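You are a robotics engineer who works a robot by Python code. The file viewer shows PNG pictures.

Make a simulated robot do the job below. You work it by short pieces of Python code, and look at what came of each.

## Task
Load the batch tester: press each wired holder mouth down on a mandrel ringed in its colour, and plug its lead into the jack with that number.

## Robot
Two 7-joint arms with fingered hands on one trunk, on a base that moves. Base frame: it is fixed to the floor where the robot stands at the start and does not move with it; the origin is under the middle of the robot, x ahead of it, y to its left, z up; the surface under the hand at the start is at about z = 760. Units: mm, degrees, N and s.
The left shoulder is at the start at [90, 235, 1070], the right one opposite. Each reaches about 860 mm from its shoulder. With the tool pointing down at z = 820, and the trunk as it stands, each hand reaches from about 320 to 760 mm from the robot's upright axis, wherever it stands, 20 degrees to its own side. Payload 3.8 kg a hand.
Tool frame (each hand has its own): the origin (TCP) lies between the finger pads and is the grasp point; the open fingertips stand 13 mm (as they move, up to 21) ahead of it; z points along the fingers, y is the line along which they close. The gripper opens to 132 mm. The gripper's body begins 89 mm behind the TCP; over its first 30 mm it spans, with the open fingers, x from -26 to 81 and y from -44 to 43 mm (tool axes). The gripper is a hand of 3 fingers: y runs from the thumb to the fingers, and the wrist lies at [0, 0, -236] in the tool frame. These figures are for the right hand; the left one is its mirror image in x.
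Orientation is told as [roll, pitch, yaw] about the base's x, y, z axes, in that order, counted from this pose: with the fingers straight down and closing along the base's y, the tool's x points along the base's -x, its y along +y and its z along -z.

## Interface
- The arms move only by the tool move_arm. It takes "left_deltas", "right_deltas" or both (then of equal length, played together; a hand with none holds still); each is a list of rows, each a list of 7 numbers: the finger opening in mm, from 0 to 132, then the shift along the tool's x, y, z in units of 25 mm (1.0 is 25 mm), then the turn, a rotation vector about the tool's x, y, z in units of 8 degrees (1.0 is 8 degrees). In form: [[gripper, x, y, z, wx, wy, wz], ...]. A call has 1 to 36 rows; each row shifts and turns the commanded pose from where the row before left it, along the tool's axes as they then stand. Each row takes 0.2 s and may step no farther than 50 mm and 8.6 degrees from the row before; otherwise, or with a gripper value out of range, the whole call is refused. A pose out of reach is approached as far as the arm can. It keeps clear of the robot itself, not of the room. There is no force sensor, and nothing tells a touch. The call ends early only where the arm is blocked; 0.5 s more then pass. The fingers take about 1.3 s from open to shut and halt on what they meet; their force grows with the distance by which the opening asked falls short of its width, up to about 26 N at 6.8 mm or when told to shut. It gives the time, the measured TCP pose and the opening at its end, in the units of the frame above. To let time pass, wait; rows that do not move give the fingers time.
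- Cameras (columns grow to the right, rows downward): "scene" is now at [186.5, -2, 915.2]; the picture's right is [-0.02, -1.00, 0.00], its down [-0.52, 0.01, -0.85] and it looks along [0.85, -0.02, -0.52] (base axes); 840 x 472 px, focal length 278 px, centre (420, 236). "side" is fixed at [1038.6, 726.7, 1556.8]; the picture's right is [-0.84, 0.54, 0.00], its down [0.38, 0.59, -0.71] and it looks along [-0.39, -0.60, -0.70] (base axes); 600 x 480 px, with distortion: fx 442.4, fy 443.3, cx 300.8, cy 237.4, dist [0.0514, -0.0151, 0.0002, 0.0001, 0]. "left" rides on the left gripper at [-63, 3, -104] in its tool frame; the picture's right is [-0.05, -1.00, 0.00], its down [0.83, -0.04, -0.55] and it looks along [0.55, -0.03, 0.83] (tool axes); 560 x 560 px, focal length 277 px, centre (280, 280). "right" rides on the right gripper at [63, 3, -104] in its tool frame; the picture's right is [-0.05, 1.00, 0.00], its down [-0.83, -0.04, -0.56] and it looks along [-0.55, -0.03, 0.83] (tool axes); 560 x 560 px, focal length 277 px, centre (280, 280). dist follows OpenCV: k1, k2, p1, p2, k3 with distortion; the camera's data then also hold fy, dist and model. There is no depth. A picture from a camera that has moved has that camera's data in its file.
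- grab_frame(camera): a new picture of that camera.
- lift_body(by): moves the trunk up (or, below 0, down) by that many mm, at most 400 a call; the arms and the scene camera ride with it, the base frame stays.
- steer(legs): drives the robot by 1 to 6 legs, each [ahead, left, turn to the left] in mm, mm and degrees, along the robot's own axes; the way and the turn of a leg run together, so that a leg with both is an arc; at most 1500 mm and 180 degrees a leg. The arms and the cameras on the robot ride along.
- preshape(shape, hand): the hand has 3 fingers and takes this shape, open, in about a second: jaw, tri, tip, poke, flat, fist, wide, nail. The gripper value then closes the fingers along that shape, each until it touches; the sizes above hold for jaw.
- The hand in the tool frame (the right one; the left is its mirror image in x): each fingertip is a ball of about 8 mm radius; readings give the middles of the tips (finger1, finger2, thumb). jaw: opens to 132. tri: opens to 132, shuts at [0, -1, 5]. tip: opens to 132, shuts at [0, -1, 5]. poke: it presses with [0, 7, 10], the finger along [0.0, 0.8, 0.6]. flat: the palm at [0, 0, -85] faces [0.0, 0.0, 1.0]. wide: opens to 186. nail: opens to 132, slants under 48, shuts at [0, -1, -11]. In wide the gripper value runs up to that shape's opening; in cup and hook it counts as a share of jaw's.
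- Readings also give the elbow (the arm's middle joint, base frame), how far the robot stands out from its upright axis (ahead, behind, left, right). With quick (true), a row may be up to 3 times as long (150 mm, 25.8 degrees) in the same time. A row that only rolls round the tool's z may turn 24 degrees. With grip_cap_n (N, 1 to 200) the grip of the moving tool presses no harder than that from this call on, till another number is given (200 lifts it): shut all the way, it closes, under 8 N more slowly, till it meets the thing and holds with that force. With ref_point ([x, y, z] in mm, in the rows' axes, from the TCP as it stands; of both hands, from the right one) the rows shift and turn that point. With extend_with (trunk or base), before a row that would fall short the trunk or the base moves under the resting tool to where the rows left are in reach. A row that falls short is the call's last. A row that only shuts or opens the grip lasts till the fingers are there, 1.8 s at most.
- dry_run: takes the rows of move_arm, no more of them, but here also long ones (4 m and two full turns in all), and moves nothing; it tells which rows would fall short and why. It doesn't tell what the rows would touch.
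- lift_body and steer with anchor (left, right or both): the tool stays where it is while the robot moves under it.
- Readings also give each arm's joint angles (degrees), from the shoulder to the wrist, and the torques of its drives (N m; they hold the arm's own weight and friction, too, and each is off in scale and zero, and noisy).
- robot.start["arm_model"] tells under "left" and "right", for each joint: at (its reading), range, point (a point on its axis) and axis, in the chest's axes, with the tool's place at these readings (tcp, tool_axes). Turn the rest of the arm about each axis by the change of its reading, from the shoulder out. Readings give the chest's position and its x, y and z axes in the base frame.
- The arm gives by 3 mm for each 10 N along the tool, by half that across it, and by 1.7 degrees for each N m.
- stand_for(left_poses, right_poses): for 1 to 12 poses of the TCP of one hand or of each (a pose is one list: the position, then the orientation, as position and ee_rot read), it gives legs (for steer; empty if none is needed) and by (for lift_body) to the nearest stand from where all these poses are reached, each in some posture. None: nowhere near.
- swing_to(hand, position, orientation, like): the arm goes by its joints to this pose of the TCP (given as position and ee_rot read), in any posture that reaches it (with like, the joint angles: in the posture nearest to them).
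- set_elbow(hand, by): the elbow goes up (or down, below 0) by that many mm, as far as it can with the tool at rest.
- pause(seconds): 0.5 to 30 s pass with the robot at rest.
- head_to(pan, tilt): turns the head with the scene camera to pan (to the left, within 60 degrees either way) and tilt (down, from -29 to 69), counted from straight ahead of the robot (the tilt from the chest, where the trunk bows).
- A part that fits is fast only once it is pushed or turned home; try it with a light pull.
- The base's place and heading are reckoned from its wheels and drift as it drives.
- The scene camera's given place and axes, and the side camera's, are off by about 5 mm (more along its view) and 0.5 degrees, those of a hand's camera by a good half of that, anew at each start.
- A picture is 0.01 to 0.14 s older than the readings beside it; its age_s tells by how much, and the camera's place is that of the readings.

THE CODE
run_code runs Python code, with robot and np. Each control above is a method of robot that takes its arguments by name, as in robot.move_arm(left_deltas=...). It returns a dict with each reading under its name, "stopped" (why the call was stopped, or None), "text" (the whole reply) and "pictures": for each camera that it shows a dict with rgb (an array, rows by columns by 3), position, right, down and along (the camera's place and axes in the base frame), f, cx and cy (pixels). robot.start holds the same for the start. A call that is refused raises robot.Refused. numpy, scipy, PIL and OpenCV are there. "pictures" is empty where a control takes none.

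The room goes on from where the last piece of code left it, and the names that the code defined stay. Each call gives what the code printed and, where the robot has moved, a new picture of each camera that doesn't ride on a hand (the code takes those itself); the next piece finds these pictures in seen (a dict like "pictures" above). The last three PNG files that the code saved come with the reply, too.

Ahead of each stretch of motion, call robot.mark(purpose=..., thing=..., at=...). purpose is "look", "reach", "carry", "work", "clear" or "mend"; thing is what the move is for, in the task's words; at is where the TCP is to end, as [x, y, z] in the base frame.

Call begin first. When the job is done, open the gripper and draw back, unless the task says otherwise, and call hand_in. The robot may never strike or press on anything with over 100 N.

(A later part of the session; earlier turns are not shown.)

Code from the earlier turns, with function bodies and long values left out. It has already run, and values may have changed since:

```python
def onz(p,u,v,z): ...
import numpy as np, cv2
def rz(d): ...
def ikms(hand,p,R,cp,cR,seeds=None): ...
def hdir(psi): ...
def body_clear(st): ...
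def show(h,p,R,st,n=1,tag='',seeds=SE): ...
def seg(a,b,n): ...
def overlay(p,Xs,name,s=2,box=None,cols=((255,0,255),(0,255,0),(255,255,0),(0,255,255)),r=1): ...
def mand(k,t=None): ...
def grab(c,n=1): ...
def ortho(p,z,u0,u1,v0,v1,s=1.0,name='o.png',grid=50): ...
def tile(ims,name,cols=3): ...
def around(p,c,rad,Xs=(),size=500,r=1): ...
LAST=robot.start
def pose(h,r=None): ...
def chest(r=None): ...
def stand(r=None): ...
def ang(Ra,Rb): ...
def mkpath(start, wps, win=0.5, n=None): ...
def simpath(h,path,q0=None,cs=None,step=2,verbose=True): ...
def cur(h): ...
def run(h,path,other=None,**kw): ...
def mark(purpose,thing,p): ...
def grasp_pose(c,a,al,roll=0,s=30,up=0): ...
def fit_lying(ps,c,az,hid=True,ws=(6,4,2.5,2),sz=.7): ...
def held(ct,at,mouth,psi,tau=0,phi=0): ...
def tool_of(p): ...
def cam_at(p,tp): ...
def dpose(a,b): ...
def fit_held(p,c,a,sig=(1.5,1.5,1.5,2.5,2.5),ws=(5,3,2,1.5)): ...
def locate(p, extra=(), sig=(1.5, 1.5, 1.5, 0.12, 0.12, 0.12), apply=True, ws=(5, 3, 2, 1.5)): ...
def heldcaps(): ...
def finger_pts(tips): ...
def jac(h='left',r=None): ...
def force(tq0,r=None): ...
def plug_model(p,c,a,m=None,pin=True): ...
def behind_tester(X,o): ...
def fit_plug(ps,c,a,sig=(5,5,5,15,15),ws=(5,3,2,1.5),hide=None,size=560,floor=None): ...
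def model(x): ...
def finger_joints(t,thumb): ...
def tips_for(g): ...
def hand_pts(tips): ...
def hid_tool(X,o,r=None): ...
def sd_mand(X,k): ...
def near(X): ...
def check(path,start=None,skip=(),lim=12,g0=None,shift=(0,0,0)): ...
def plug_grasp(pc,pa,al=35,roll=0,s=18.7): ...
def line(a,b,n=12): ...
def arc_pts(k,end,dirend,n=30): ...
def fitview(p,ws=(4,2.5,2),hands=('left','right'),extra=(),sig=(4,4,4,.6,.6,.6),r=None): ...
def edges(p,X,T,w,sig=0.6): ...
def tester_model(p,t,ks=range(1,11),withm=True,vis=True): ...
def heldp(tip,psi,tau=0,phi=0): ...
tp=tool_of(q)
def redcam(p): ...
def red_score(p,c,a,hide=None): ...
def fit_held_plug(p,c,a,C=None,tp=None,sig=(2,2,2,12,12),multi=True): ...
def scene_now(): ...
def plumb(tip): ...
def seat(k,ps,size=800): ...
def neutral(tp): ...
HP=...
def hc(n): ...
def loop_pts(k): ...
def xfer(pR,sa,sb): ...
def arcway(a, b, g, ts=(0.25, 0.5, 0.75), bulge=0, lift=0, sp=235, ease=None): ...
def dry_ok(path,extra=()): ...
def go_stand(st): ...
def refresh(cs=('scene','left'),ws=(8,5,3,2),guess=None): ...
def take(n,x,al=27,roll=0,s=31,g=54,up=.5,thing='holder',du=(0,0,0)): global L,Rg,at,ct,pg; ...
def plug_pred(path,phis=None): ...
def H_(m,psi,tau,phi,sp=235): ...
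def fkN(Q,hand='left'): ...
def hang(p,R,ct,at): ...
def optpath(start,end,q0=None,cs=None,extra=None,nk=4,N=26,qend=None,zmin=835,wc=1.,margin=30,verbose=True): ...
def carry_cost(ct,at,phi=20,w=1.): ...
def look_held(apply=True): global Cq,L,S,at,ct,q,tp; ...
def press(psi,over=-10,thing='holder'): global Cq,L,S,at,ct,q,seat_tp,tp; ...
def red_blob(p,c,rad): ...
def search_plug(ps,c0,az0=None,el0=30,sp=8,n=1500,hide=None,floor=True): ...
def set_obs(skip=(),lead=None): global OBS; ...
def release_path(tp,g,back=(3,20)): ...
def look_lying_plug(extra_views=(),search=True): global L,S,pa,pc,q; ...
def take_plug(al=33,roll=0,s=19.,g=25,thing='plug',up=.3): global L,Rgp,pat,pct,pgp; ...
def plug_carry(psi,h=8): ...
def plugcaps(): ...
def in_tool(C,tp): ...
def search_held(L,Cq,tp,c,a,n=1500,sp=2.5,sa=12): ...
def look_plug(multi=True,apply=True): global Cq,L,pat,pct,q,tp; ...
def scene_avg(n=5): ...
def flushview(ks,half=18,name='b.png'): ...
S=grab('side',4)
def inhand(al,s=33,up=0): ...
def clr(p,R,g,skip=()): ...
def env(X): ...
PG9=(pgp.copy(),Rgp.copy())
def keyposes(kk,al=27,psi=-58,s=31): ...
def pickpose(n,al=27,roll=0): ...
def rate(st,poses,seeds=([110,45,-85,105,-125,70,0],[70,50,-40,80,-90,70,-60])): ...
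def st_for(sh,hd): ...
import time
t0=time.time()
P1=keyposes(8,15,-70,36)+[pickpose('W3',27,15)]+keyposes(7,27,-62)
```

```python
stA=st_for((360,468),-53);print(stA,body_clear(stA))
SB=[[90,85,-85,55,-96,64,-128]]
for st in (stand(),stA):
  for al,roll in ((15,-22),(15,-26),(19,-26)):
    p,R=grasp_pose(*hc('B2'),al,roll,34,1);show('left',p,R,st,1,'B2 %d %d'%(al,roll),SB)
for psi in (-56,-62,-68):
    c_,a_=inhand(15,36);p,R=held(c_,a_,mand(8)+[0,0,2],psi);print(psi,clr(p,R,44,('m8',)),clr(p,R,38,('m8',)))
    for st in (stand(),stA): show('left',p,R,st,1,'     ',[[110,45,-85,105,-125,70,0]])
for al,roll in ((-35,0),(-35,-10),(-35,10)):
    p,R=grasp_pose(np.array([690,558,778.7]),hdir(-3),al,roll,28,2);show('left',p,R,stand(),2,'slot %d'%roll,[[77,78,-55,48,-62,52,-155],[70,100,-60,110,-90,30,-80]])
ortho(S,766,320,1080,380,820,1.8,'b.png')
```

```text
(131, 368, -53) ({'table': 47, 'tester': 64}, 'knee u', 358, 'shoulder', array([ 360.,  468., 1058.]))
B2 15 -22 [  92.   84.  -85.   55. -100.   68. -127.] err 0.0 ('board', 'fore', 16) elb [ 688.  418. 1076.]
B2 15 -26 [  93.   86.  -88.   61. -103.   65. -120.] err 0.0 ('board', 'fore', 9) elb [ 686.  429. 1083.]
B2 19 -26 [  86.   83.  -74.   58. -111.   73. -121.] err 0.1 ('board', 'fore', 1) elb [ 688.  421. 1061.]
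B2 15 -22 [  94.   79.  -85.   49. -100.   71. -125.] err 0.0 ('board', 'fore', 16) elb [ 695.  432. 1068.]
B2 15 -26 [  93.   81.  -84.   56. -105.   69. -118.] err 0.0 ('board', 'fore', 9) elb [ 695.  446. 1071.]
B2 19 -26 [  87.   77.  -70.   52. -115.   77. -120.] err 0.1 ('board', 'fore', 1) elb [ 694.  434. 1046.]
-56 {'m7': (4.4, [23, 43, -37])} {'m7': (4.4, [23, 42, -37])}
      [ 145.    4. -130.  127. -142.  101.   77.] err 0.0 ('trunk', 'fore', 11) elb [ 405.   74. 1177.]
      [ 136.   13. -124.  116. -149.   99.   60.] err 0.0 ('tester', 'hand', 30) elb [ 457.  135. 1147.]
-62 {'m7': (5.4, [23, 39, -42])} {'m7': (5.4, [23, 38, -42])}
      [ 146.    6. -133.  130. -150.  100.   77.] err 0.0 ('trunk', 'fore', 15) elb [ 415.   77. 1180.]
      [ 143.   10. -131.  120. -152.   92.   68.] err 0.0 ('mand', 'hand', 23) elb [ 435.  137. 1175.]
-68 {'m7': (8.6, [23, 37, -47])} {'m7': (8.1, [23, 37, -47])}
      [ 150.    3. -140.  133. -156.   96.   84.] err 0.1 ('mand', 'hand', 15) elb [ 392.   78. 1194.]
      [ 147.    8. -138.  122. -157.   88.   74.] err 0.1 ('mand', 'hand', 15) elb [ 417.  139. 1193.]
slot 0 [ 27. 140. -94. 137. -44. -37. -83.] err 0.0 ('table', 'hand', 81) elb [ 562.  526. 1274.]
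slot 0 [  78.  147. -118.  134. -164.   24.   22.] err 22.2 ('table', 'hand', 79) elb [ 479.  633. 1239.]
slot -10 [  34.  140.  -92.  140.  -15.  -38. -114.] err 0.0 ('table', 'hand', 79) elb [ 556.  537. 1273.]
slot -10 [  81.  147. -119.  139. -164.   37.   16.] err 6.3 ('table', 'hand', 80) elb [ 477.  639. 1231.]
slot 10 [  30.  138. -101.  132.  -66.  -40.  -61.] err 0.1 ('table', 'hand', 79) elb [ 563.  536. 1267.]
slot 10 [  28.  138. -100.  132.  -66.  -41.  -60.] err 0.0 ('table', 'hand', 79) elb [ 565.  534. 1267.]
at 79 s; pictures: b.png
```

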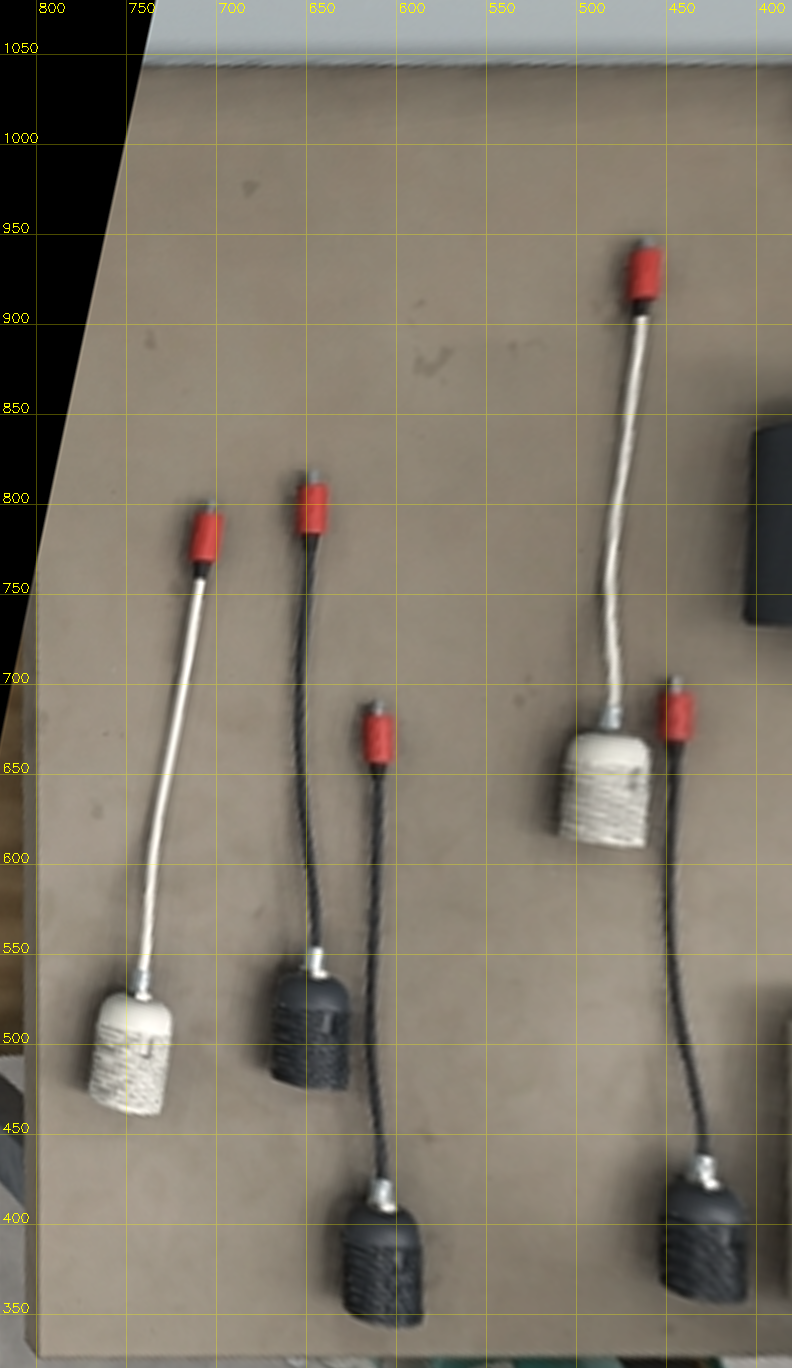

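```python
SD3=[[77,78,-55,48,-62,52,-155]]
stB=st_for((360,588),-53);stC=st_for((360,708),-53)
for st in (stand(),stA):
    for al,roll in ((-30,-12),(-35,-12)):
        p,R=grasp_pose(*hc('B3'),al,roll,28,2);show('left',p,R,st,1,'B3 %d'%al,SD3)
    for m,az in (((925,660),-80),((900,690),-72)):
        p,R=grasp_pose(np.array([*m,778.7]),hdir(az),-32,-12,28,2);show('left',p,R,st,1,'   down %s'%(m,),SD3)
for st in (stB,stC):
    for m,az in (((925,660),-80),((900,690),-72)):
        p,R=grasp_pose(np.array([*m,778.7]),hdir(az),27,-6,31,1);show('left',p,R,st,1,'   pick %s'%(m,),SB)
```

```text
B3 -30 [  76.   78.  -51.   52.  -73.   54. -148.] err 0.1 ('board', 'fore', 12) elb [ 686.  418. 1028.]
B3 -35 [  75.   80.  -55.   53.  -62.   49. -154.] err 0.0 ('board', 'fore', 29) elb [ 685.  427. 1031.]
   down (925, 660) [ -10.   66.   60.   58.  -90.   79. -172.] err 45.6 ('table', 'hand', 93) elb [542. 658. 972.]
   down (900, 690) [ -13.   63.   64.   57.  -90.   79. -172.] err 27.3 ('table', 'hand', 89) elb [524. 670. 969.]
B3 -30 [  82.   73.  -57.   46.  -74.   54. -145.] err 0.1 ('board', 'fore', 12) elb [ 692.  427. 1027.]
B3 -35 [  80.   75.  -57.   47.  -66.   49. -151.] err 0.0 ('board', 'fore', 29) elb [ 693.  439. 1025.]
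   down (925, 660) [  -8.   64.   60.   60.  -90.   80. -172.] err 17.4 ('table', 'hand', 87) elb [558. 705. 961.]
   down (900, 690) [ -13.   60.   64.   61.  -89.   79. -171.] err 0.1 ('table', 'hand', 82) elb [535. 722. 957.]
   pick (925, 660) [  86.   97.  -89.   62.  -87.   82. -129.] err 0.0 ('table', 'cam', 68) elb [ 681.  649. 1101.]
   pick (900, 690) [  84.  101.  -90.   65.  -84.   82. -123.] err 0.0 ('table', 'cam', 68) elb [ 674.  669. 1111.]
   pick (925, 660) [  97.   82.  -94.   52.  -88.   89. -124.] err 0.0 ('table', 'cam', 68) elb [ 695.  685. 1081.]
   pick (900, 690) [  93.   87.  -90.   58.  -87.   91. -116.] err 0.0 ('table', 'cam', 68) elb [ 693.  717. 1086.]
at 79 s; pictures: none, as the robot has not moved
```

```python
path1,pn,Rn=release_path(tp,26)
set_obs()
path2=mkpath((pn,Rn),[(pn-40*Rn[:,2],Rn,26,110),(pn-62*Rn[:,2]+[12,40,22],Rn,40,200)],win=.4)
path=path1+path2;check(path2,start=(pn,Rn),g0=26);dry_ok(path)
mark('clear','plug of holder 9',path[-1][0]);r=run('left',path)
flushview((9,10))
```

```text
hand clearance {'tester': (2.5, 0, [0, -22, 4]), 'loop9': (-4.9, 2, [-12, 21, 5]), 'plug9': (2.2, 0, [12, 21, 5])}
9 rows: every row is in reach
t 82.0 stopped None | tcp [487.98 -62.15 897.58] z [-0.54 -0.22 -0.82] grip 38.9 q [114.1, 69.8, -80.9, 128.2, -112.8, 55.2, -63.4] elb [ 680.  314. 1133.]
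   off cmd [-1.22 -0.4  -2.19] 121.44 deg
at 82 s; pictures: scene, side, b.png
```

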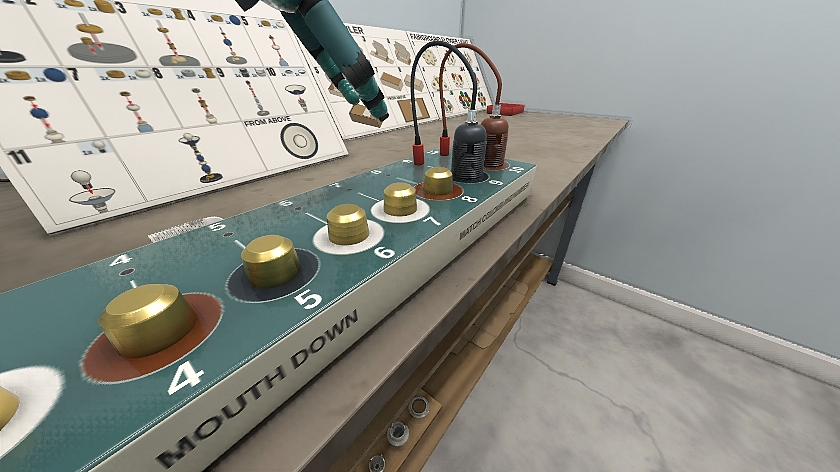

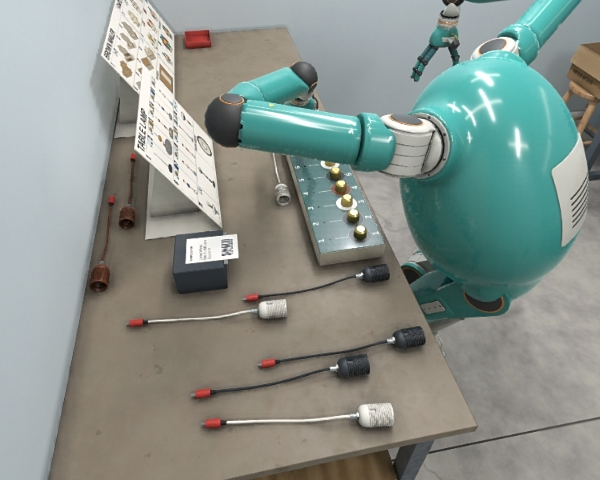

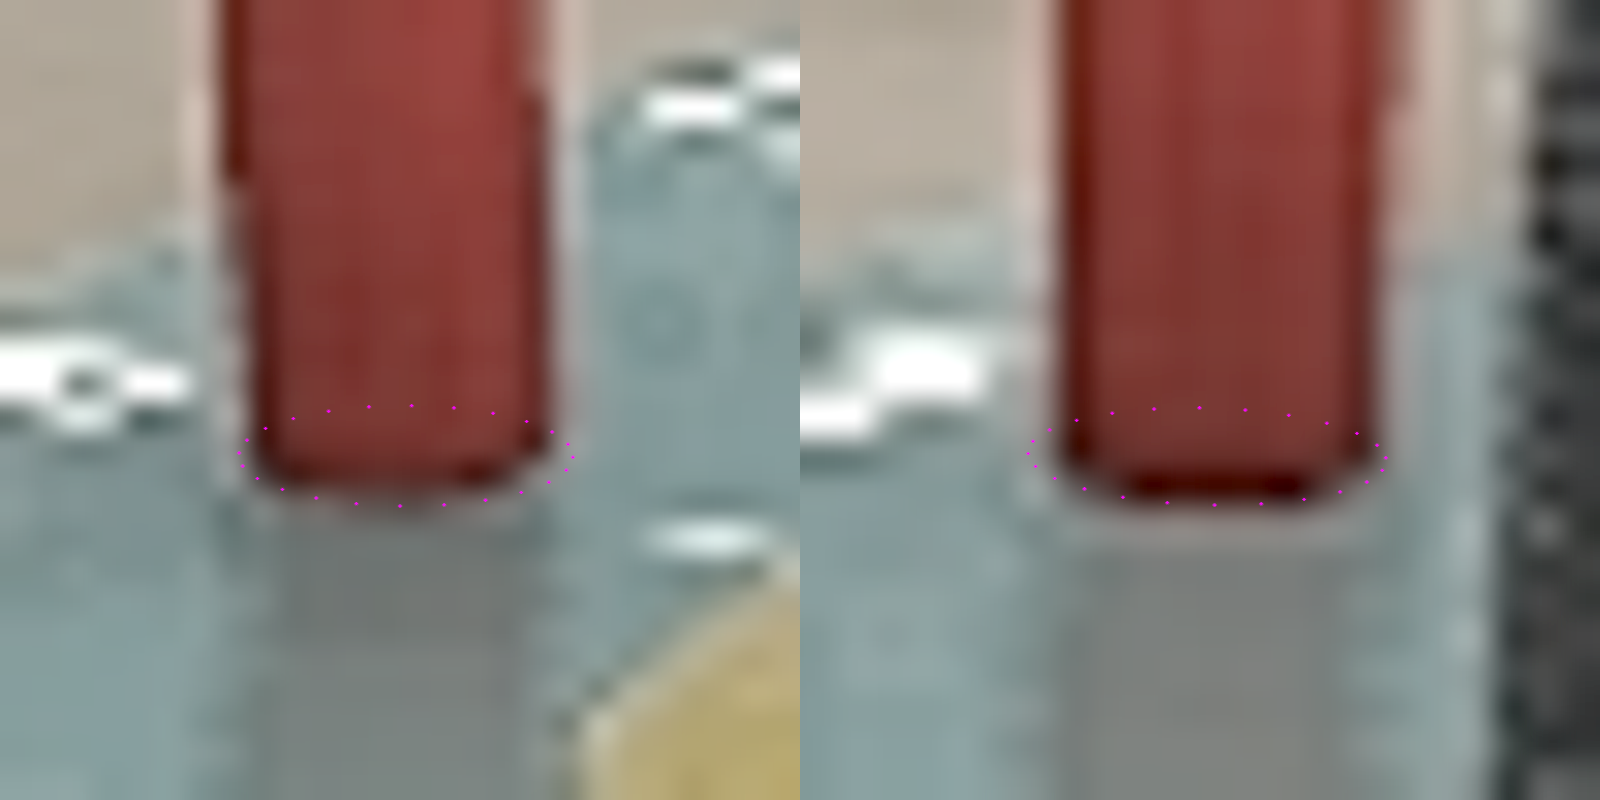

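```python
R0=np.diag([-1.,1,-1])
print(pose('left'),ang(pose('left')[1],cur('left')[1]))
for m,az in (((865,690),-58),((875,690),-62)):
    p,R=grasp_pose(np.array([*m,778.7]),hdir(az),-35,-12,28,2);show('left',p,R,stA,1,'   down %s'%(m,),SD3)
    p,R=grasp_pose(np.array([*m,778.7]),hdir(az),27,0,31,1);show('left',p,R,stC,1,'   pick %s'%(m,),SB)
rate(stA,keyposes(8,15,-64,36)+[pickpose('W3',27,15)]+keyposes(7,27,-58),([110,45,-85,105,-125,70,0],[70,50,-40,80,-90,70,-60]))
```

```text
(array([487.98, -62.15, 897.58]), array([[ 0.46,  0.89, -0.03],
       [ 0.7 , -0.39, -0.6 ],
       [-0.54,  0.25, -0.8 ]])) 1.0552716993051108
   down (865, 690) [ 124.  147. -135.   76.  -39.   40. -172.] err 10.4 ('table', 'hand', 82) elb [ 509.  730. 1107.]
   pick (865, 690) [  93.   87.  -91.   52.  -76.   96. -111.] err 0.0 ('wall', 'fore', 61) elb [ 693.  716. 1083.]
   down (875, 690) [ 131.  147. -134.   71.  -45.   47. -172.] err 14.8 ('table', 'hand', 84) elb [ 517.  727. 1088.]
   pick (875, 690) [  90.   86.  -86.   51.  -80.   96. -115.] err 0.0 ('wall', 'fore', 59) elb [ 694.  713. 1076.]
(131, 368, -53) ({'table': 47, 'tester': 64}, 'knee u', 358, 'shoulder', array([ 360.,  468., 1058.]))
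     place8 e0 q5:12 mand20 | pg8 e0 q6:18 teste56 | ins8 e0 q4:30 box30 | W3 e0 q6:15 teste52 | place7 e0 q4:13 trunk29 | pg7 e0 q6:18 teste56 | ins7 e0 q4:17 teste60
at 82 s; pictures: none, as the robot has not moved
```

```python
FL=np.diag([-1.,-1,1])
def gflip(c,a,al,roll,s,up):
    p,R=grasp_pose(c,a,al,roll,s,up);return p,R@FL
SD4=[[77,78,-55,48,-62,52,25]]
set_obs(skip=('B3',))
for al,roll in ((-35,-8),(-40,-8),(-40,0)):
    p,R=gflip(*hc('B3'),al,roll,30,2);print(al,roll,clr(p,R,52));show('left',p,R,stA,1,'B3 %d'%al,SD4)
    for m,az in (((865,690),-58),((900,680),-70),((930,660),-80)):
        p,R=gflip(np.array([*m,778.7]),hdir(az),al,roll,30,2);show('left',p,R,stA,1,'   down %s'%(m,),SD4)
```

```text
-35 -8 {'table': (1.0, [-12, 34, 5]), 'board': (2.9, [-12, 34, 5])}
B3 -35 [ 82.  71. -57.  39. -63.  56.  26.] err 0.0 ('board', 'fore', 34) elb [ 691.  418. 1021.]
   down (865, 690) [  48.  120. -117.   75.   55.   52.  -46.] err 0.0 ('table', 'cam', 52) elb [ 617.  622. 1177.]
   down (900, 680) [  38.  111. -109.   58.   51.   65.  -43.] err 0.0 ('table', 'cam', 52) elb [ 637.  616. 1135.]
   down (930, 660) [  8. 102. -66.  38.  33.  72. -36.] err 0.0 ('table', 'cam', 52) elb [ 640.  629. 1086.]
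-40 -8 {'table': (0.2, [-12, 34, 5]), 'board': (2.4, [-12, 36, 1])}
B3 -40 [ 78.  72. -52.  39. -59.  54.  21.] err 0.0 ('table', 'cam', 42) elb [ 691.  430. 1013.]
   down (865, 690) [  37.  117. -112.   74.   66.   61.  -52.] err 0.0 ('table', 'cam', 42) elb [ 627.  617. 1163.]
   down (900, 680) [  25.  108. -100.   54.   59.   71.  -46.] err 0.0 ('table', 'cam', 42) elb [ 639.  620. 1117.]
   down (930, 660) [  4.  96. -54.  29.  28.  77. -34.] err 0.0 ('table', 'cam', 42) elb [ 633.  642. 1055.]
-40 0 {'table': (4.9, [-12, 34, 5]), 'board': (4.6, [-12, 34, 5])}
B3 -40 [ 89.  62. -61.  11. -49.  68.  11.] err 3.2 ('wall', 'fore', 37) elb [ 679.  357. 1013.]
   down (865, 690) [  36.  112. -114.   64.   62.   69.  -40.] err 0.0 ('table', 'cam', 43) elb [ 634.  619. 1141.]
   down (900, 680) [  1. 101. -69.  39.  46.  77. -31.] err 0.0 ('table', 'cam', 43) elb [ 633.  639. 1085.]
   down (930, 660) [ 21.  89. -77.  11.  31.  90. -24.] err 11.3 ('table', 'cam', 45) elb [ 640.  625. 1010.]
at 82 s; pictures: none, as the robot has not moved
```

```python
pB3,RB3=gflip(*hc('B3'),-35,-6,30,3)
mark('reach','brown holder behind the board',pB3-60*RB3[:,2])
go_stand(stA);ims=refresh(cs=('scene','left'));tile(ims,'a.png')
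print(cur('left')[0],pose('left')[0])
```

```text
leg [-54.3  44.9  -2.9]
{} None [125.   363.57 -52.83]
drift [-0.38 -0.06 -0.39] [0.07 0.05 0.03]
scene n 470 d [ 0.48 -0.92  0.71 -0.09 -0.26 -0.31] med 0.21
left n 312 d [-0.85  0.31  0.81  0.16  0.34 -0.01] med 0.40
stand [125.92 364.71 -53.1 ] ({'table': 51, 'tester': 68}, 'knee u', 353, 'shoulder', array([ 355.,  464., 1058.]))
[471.19  -8.74 897.78] [469.71  -9.56 896.77]
at 83 s; pictures: scene, side
```

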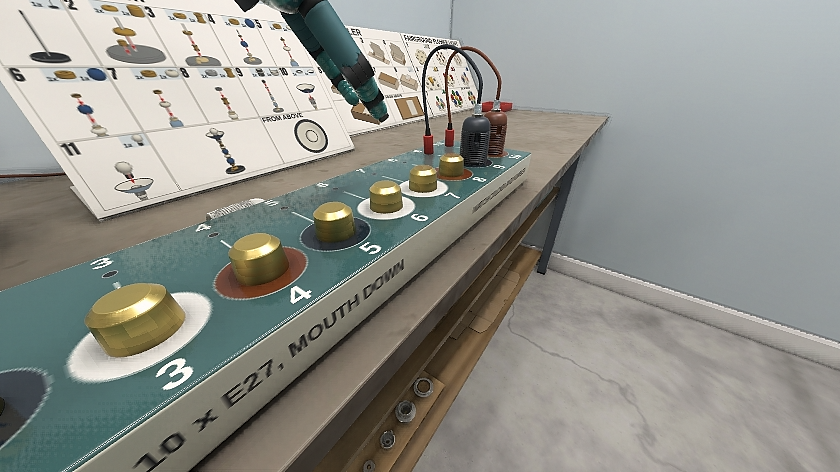

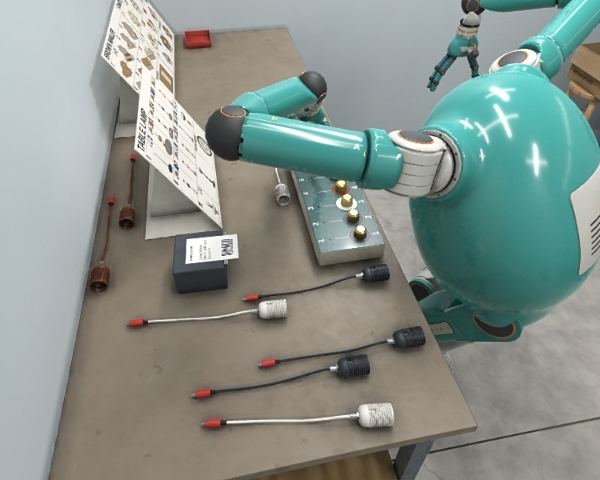

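```python
set_obs(skip=('B3',))
zB=RB3[:,2];Wp=(pB3-105*zB+[0,25,-8],RB3);print(Wp[0])
qe=ikms('left',*Wp,*chest(),[[77,78,-55,48,-62,52,25]])[0];print(qe)
way,Q=optpath(cur('left'),Wp,qend=qe[0],nk=5,zmin=880,margin=40,via=[0,0,60])
path=mkpath(cur('left'),[(p,R,52,235) for p,R in way]+[(pB3-62*zB+[0,0,3],RB3,52,120)],win=.6)
check(path,lim=45);simpath('left',path,step=3);dry_ok(path,[(pB3-30*zB,RB3,52),(pB3,RB3,52)])
```

```text
[958.43 207.67 863.07]
(array([ 72.84,  89.68, -49.65,  55.52, -57.3 ,  60.9 ,  29.06]), np.float64(0.0008999968063728238), ('wall', 'hand', 58), np.float64(0.004457936965843399))
cost 814 end err 0.2
[471.  -9. 898.] [-0.1 -0.6 -0.8] [ 114.   70.  -81.  128. -112.   55.  -64.] elb [ 679.  357. 1129.]
[571.  81. 898.] [-0.1 -0.4 -0.9] [113.  88. -80. 126. -88.  59. -51.] elb [ 685.  458. 1147.]
[668. 179. 903.] [-0.1 -0.3 -0.9] [111. 104. -83. 115. -67.  66. -43.] elb [ 664.  544. 1157.]
[761. 261. 903.] [-0.2 -0.4 -0.9] [107. 113. -88.  98. -52.  69. -32.] elb [ 641.  590. 1161.]
[861. 269. 890.] [-0.1 -0.5 -0.9] [104. 108. -93.  77. -41.  64. -11.] elb [ 657.  566. 1150.]
[958. 208. 863.] [ 0.1 -0.6 -0.8] [101.  93. -95.  56. -35.  53.  20.] elb [ 686.  492. 1119.]
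hand clearance {'box': (26.1, 23, [-12, 34, 5]), 'board': (25.5, 19, [0, -35, 4]), 'wall': (24.5, 31, [-11, -65, -45])}
2 [500.  15. 897.] [ 114.   75.  -80.  128. -106.   56.  -60.] e0.0 ('mand', 'hand', 145) [ 684.  385. 1134.]
5 [554.  64. 898.] [113.  85. -80. 127. -93.  58. -53.] e0.0 ('tester', 'hand', 159) [ 686.  441. 1144.]
8 [607. 117. 900.] [112.  95. -80. 122. -80.  62. -48.] e0.0 ('board', 'cam', 176) [ 679.  493. 1151.]
11 [660. 171. 902.] [110. 103. -82. 116. -69.  65. -43.] e0.0 ('board', 'cam', 103) [ 666.  538. 1156.]
14 [712. 223. 904.] [108. 110. -84. 108. -59.  68. -38.] e0.0 ('board', 'cam', 45) [ 651.  573. 1160.]
17 [765. 262. 903.] [106. 113. -88.  97. -51.  68. -31.] e0.0 ('board', 'cam', 78) [ 641.  590. 1161.]
20 [822. 276. 897.] [104. 112. -90.  86. -45.  67. -20.] e0.0 ('board', 'hand', 82) [ 646.  583. 1157.]
23 [881. 260. 885.] [102. 105. -92.  73. -40.  62.  -5.] e0.0 ('board', 'hand', 73) [ 663.  554. 1145.]
26 [937. 224. 870.] [101.  97. -94.  61. -37.  56.  13.] e0.0 ('board', 'hand', 64) [ 681.  511. 1127.]
29 [961. 171. 845.] [100.  86. -95.  51. -35.  52.  21.] e0.0 ('board', 'hand', 52) [ 692.  459. 1104.]
31 [962. 158. 839.] [100.  84. -95.  48. -35.  52.  21.] e0.0 ('board', 'hand', 45) [ 693.  447. 1097.]
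32 rows: every row is in reach
at 83 s; pictures: scene, side
```

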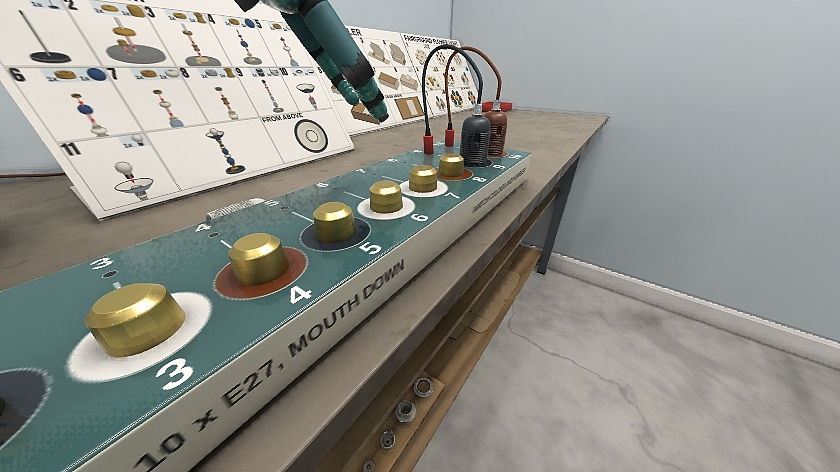

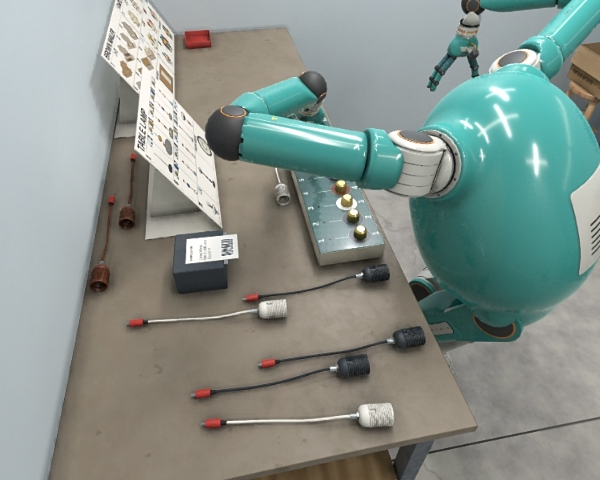

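```python
n=len(way);way2=[(p+np.array([0,22,18])*np.exp(-((i/(n-1)-.64)/.22)**2),R) for i,(p,R) in enumerate(way)]
path=mkpath(cur('left'),[(p,R,52,235,42) for p,R in way2]+[(pB3-62*zB+[0,0,3],RB3,52,120)],win=.6)
check(path,lim=45);dry_ok(path,[(pB3-30*zB,RB3,52),(pB3,RB3,52)])
mark('reach','brown holder behind the board',pB3);r=run('left',path)
L=cam_at(grab('left'),cur('left'));x,sd,im=fit_lying([L],hc('B3')[0],HP['B3'][2]);print(x,sd)
tile([overlay(L,[seg([1048,-100,759.5],[1048,200,759.5],31)[0],seg([925,-100,762],[925,208,762],31)[0]],None,1.7)]+(im if isinstance(im,list) else [im]),'a.png')
```

```text
hand clearance {'box': (35.1, 22, [-12, 34, 5]), 'wall': (24.5, 30, [-11, -65, -45]), 'board': (31.6, 30, [21, 52, -11])}
31 rows: every row is in reach
t 90.0 stopped None | tcp [961.81 156.31 836.47] z [ 0.08 -0.57 -0.81] grip 50.7 q [100.9, 84.4, -95.6, 49.2, -34.8, 52.1, 21.1] elb [ 693.  448. 1097.]
   off cmd [-0.43 -1.71 -2.57] 0.29 deg
[969.06 151.99 778.85 -89.53] [0.14 0.41 0.4  0.4 ]
at 90 s; pictures: scene, side, a.png
```

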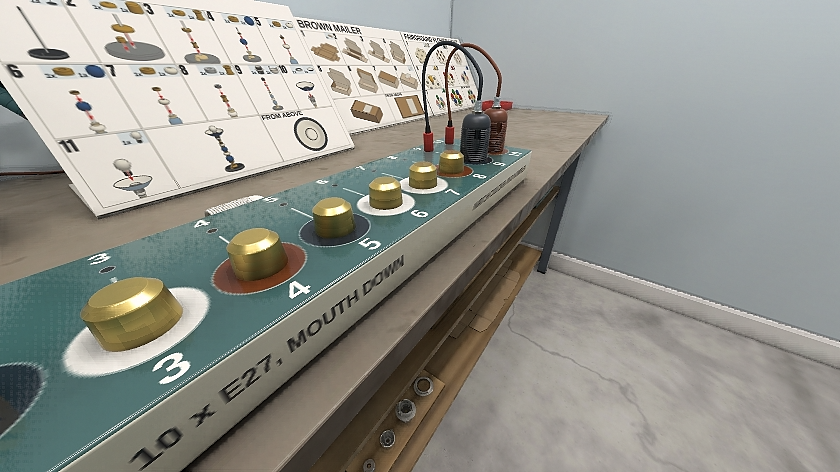

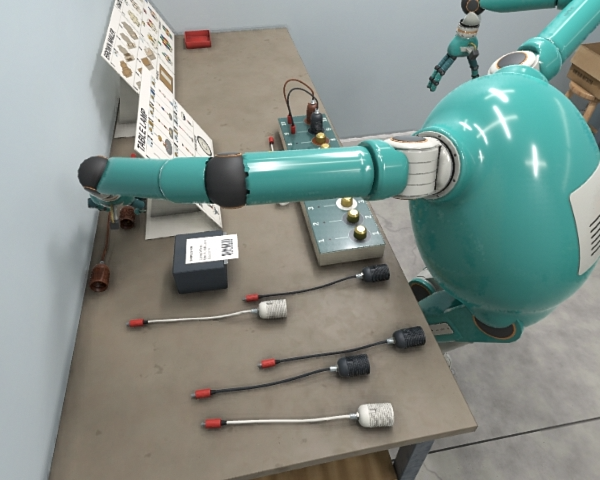

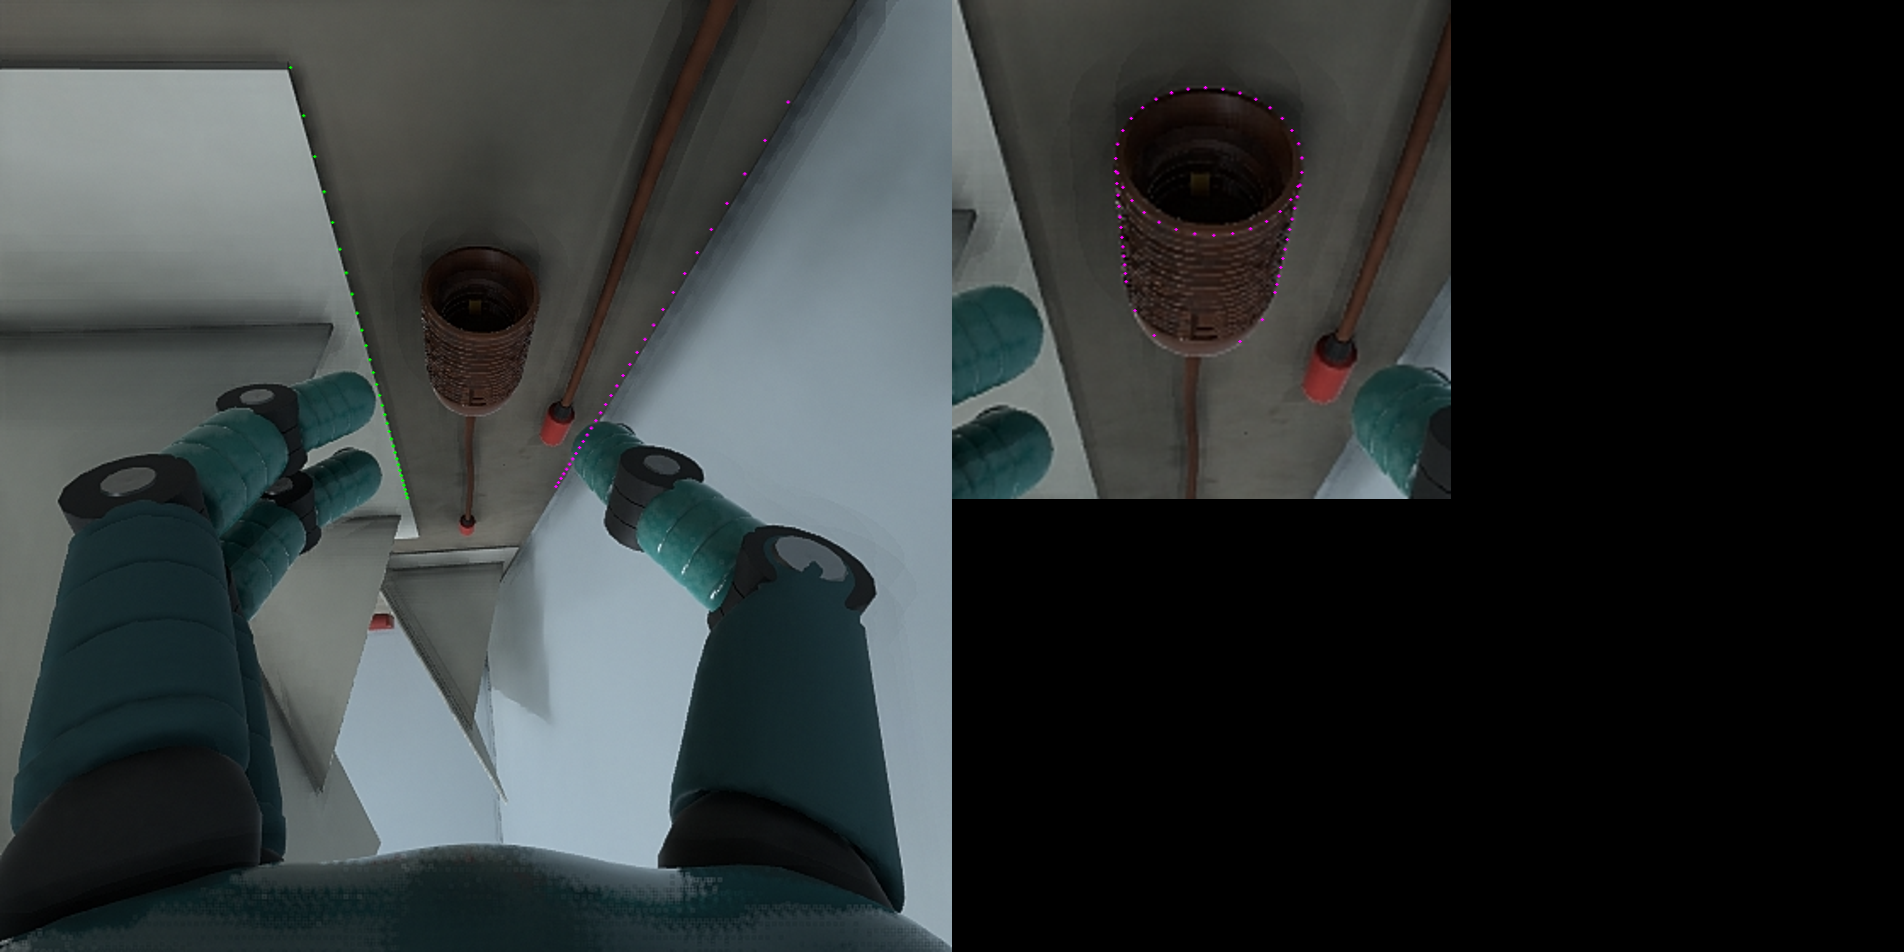

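```python
for px in ((858/1.7,2/1.7),(742/1.7,180/1.7),(610/1.7,398/1.7)): print(onz(L,*px,759.5))
cB,aB=x[:3].copy(),hdir(x[3]);pg,Rg=gflip(cB,aB,-35,-6,30,3.5)
path=mkpath(cur('left'),[(pg-25*Rg[:,2],Rg,50,130),(pg,Rg,50,75)],win=.4);HP.pop('B3');set_obs();check(path)
path+=[(pg,Rg,50),(pg,Rg,0)];dry_ok(path);mark('reach','brown holder behind the board',pg)
r=run('left',path);print(r['left_fingertips']);L=grab('left')
ct,at,im=fit_held(L,Rg.T@(cB-pg),Rg.T@aB);tile([overlay(L,[],None,1.4),im],'a.png')
```

```text
[1050.18  215.08  759.5 ]
[1048.27  173.9   759.5 ]
[1048.24   47.36  759.5 ]
hand clearance {'table': (3.9, 5, [-12, 33, 5]), 'board': (6.1, 5, [-12, 33, 5])}
8 rows: every row is in reach
t 92.9 stopped None | tcp [967.62 124.1  786.27] z [ 0.09 -0.57 -0.82] grip 29.8 q [95.4, 73.3, -93.1, 35.9, -31.6, 52.0, 17.1] elb [ 693.  399. 1053.]
   off cmd [-1.27 -0.58  0.09] 0.20 deg
[[-12.4, 23.5, 5.0], [12.6, 21.8, 4.7], [0.0, -22.1, 3.1]]
held change [-1.11 -0.16  1.26  5.36  0.34] sd [0.17 0.13 0.32 0.44 0.33] -> [-25.98   0.4  -10.61] [ 0.76 -0.01  0.65] alpha -40.3 mid [-3.11  0.2   8.81]
at 93 s; pictures: scene, side, a.png
```

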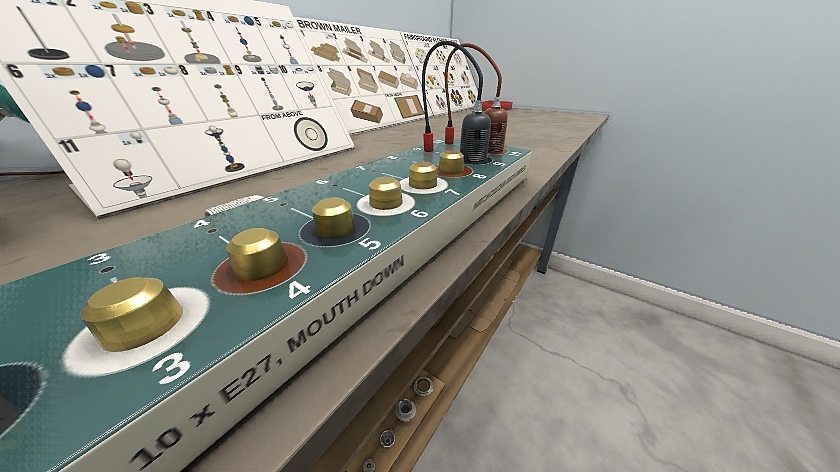

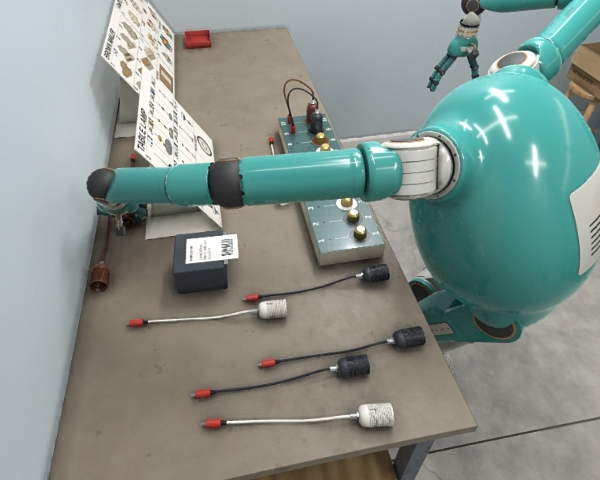

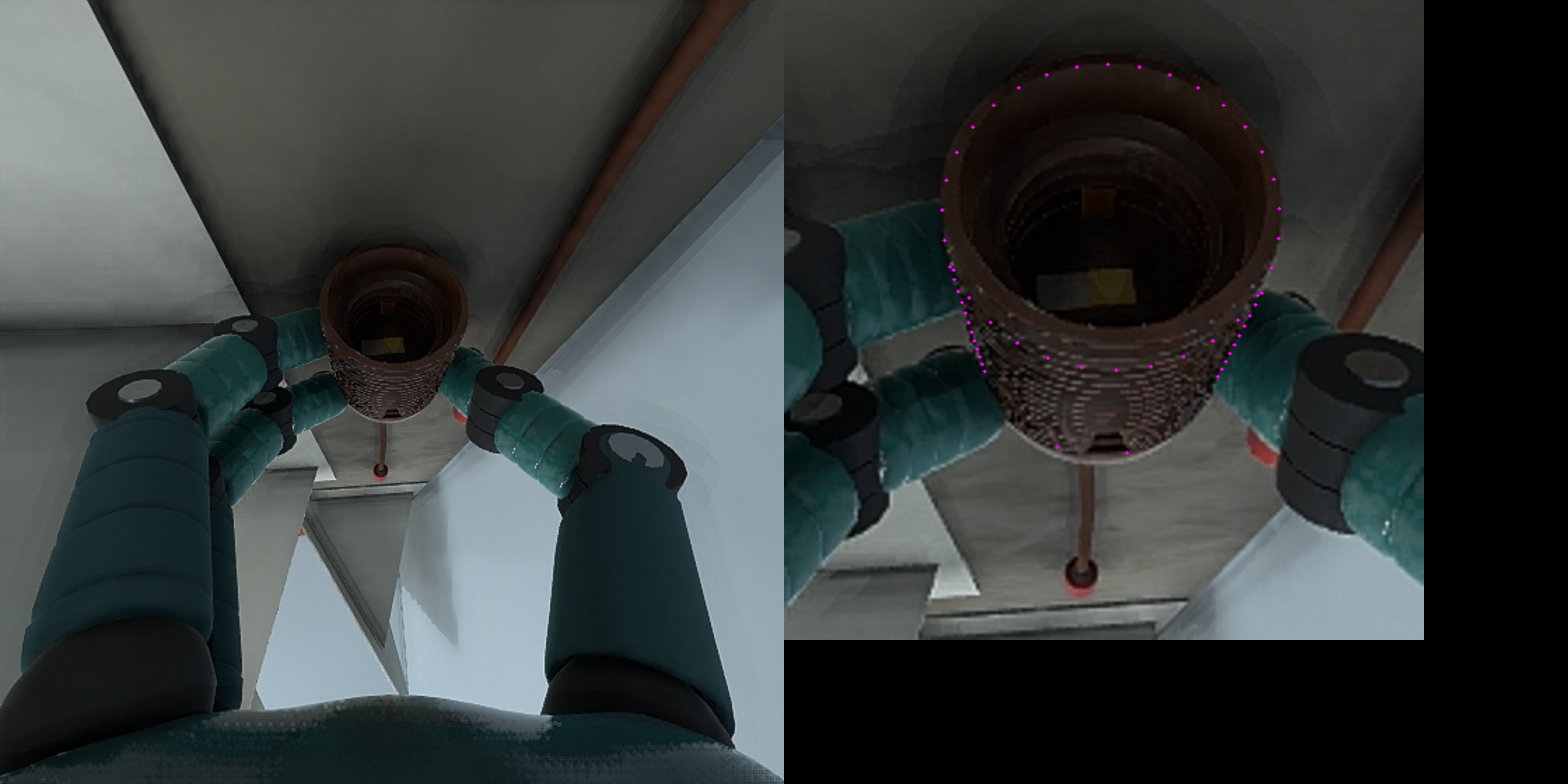

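```python
def yawed(m,az,dz=0):
    Rz=rz(az-x[3]);return np.array([m[0],m[1],cB[2]+dz])+Rz@(pg-cB),Rz@Rg
dn=yawed((885,688),-66,0.3)
wps=[(pg+[-2,14,22],Rg,0,110),(pg+[-5,80,48],Rg,0,200),(*yawed((962,400),-89,52),0,220),(*yawed((952,520),-84,50),0,220),(*yawed((920,620),-74,42),0,200),(*yawed((890,680),-67,18),0,150),(*dn,0,60)]
path=mkpath(cur('left'),wps,win=.6);check(path,lim=25,g0=30);simpath('left',path,step=3);dry_ok(path)
```

```text
hand clearance {'table': (5.3, 19, [-12, 23, 5]), 'wall': (20.5, 0, [-11, -62, -45]), 'board': (11.4, 0, [-21, 43, -5])}
2 [966. 152. 811.] [ 97.  81. -94.  45. -33.  51.  19.] e0.0 ('wall', 'hand', 50) [ 695.  434. 1078.]
5 [963. 263. 836.] [ 93.  97. -94.  57. -28.  52.  12.] e0.0 ('wall', 'hand', 54) [ 681.  519. 1111.]
8 [961. 388. 838.] [ 86. 108. -99.  58. -13.  57.  -4.] e0.0 ('wall', 'hand', 58) [ 659.  572. 1131.]
11 [949. 510. 835.] [  81.  114. -112.   55.    6.   61.  -19.] e0.0 ('wall', 'hand', 77) [ 638.  603. 1145.]
14 [919. 611. 821.] [  80.  119. -129.   58.   24.   61.  -29.] e0.0 ('table', 'cam', 89) [ 619.  625. 1157.]
17 [897. 660. 793.] [  65.  114. -134.   60.   47.   64.  -40.] e0.0 ('table', 'cam', 61) [ 629.  617. 1146.]
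19 [896. 663. 786.] [  61.  113. -133.   60.   50.   64.  -42.] e0.0 ('table', 'cam', 55) [ 632.  614. 1142.]
20 rows: every row is in reach
at 93 s; pictures: scene, side
```

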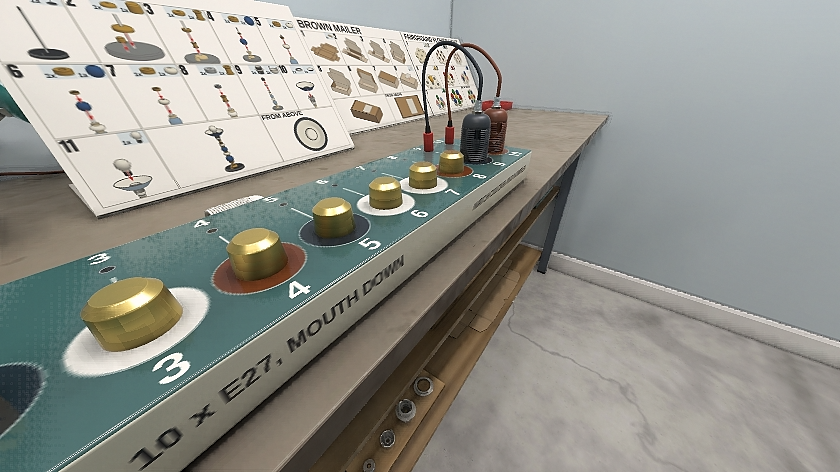

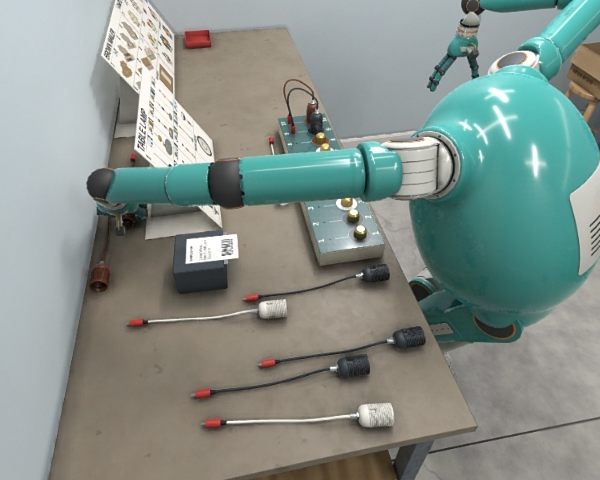

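```python
mark('carry','brown holder from behind the board, to where it can be gripped anew',dn[0]);r=run('left',path)
L=cam_at(grab('left'),cur('left'));S=grab('side',3)
tile([overlay(L,[],None,1.6),around(S,[950,480,770],260,[],896)],'a.png')
```

```text
t 97.2 stopped None | tcp [893.48 663.19 786.07] z [ 0.31 -0.49 -0.82] grip 29.8 q [59.6, 113.5, -130.9, 60.2, 50.0, 64.1, -41.7] elb [ 631.  616. 1145.]
   off cmd [-2.26  0.3  -0.41] 0.14 deg
at 97 s; pictures: scene, side, a.png
```

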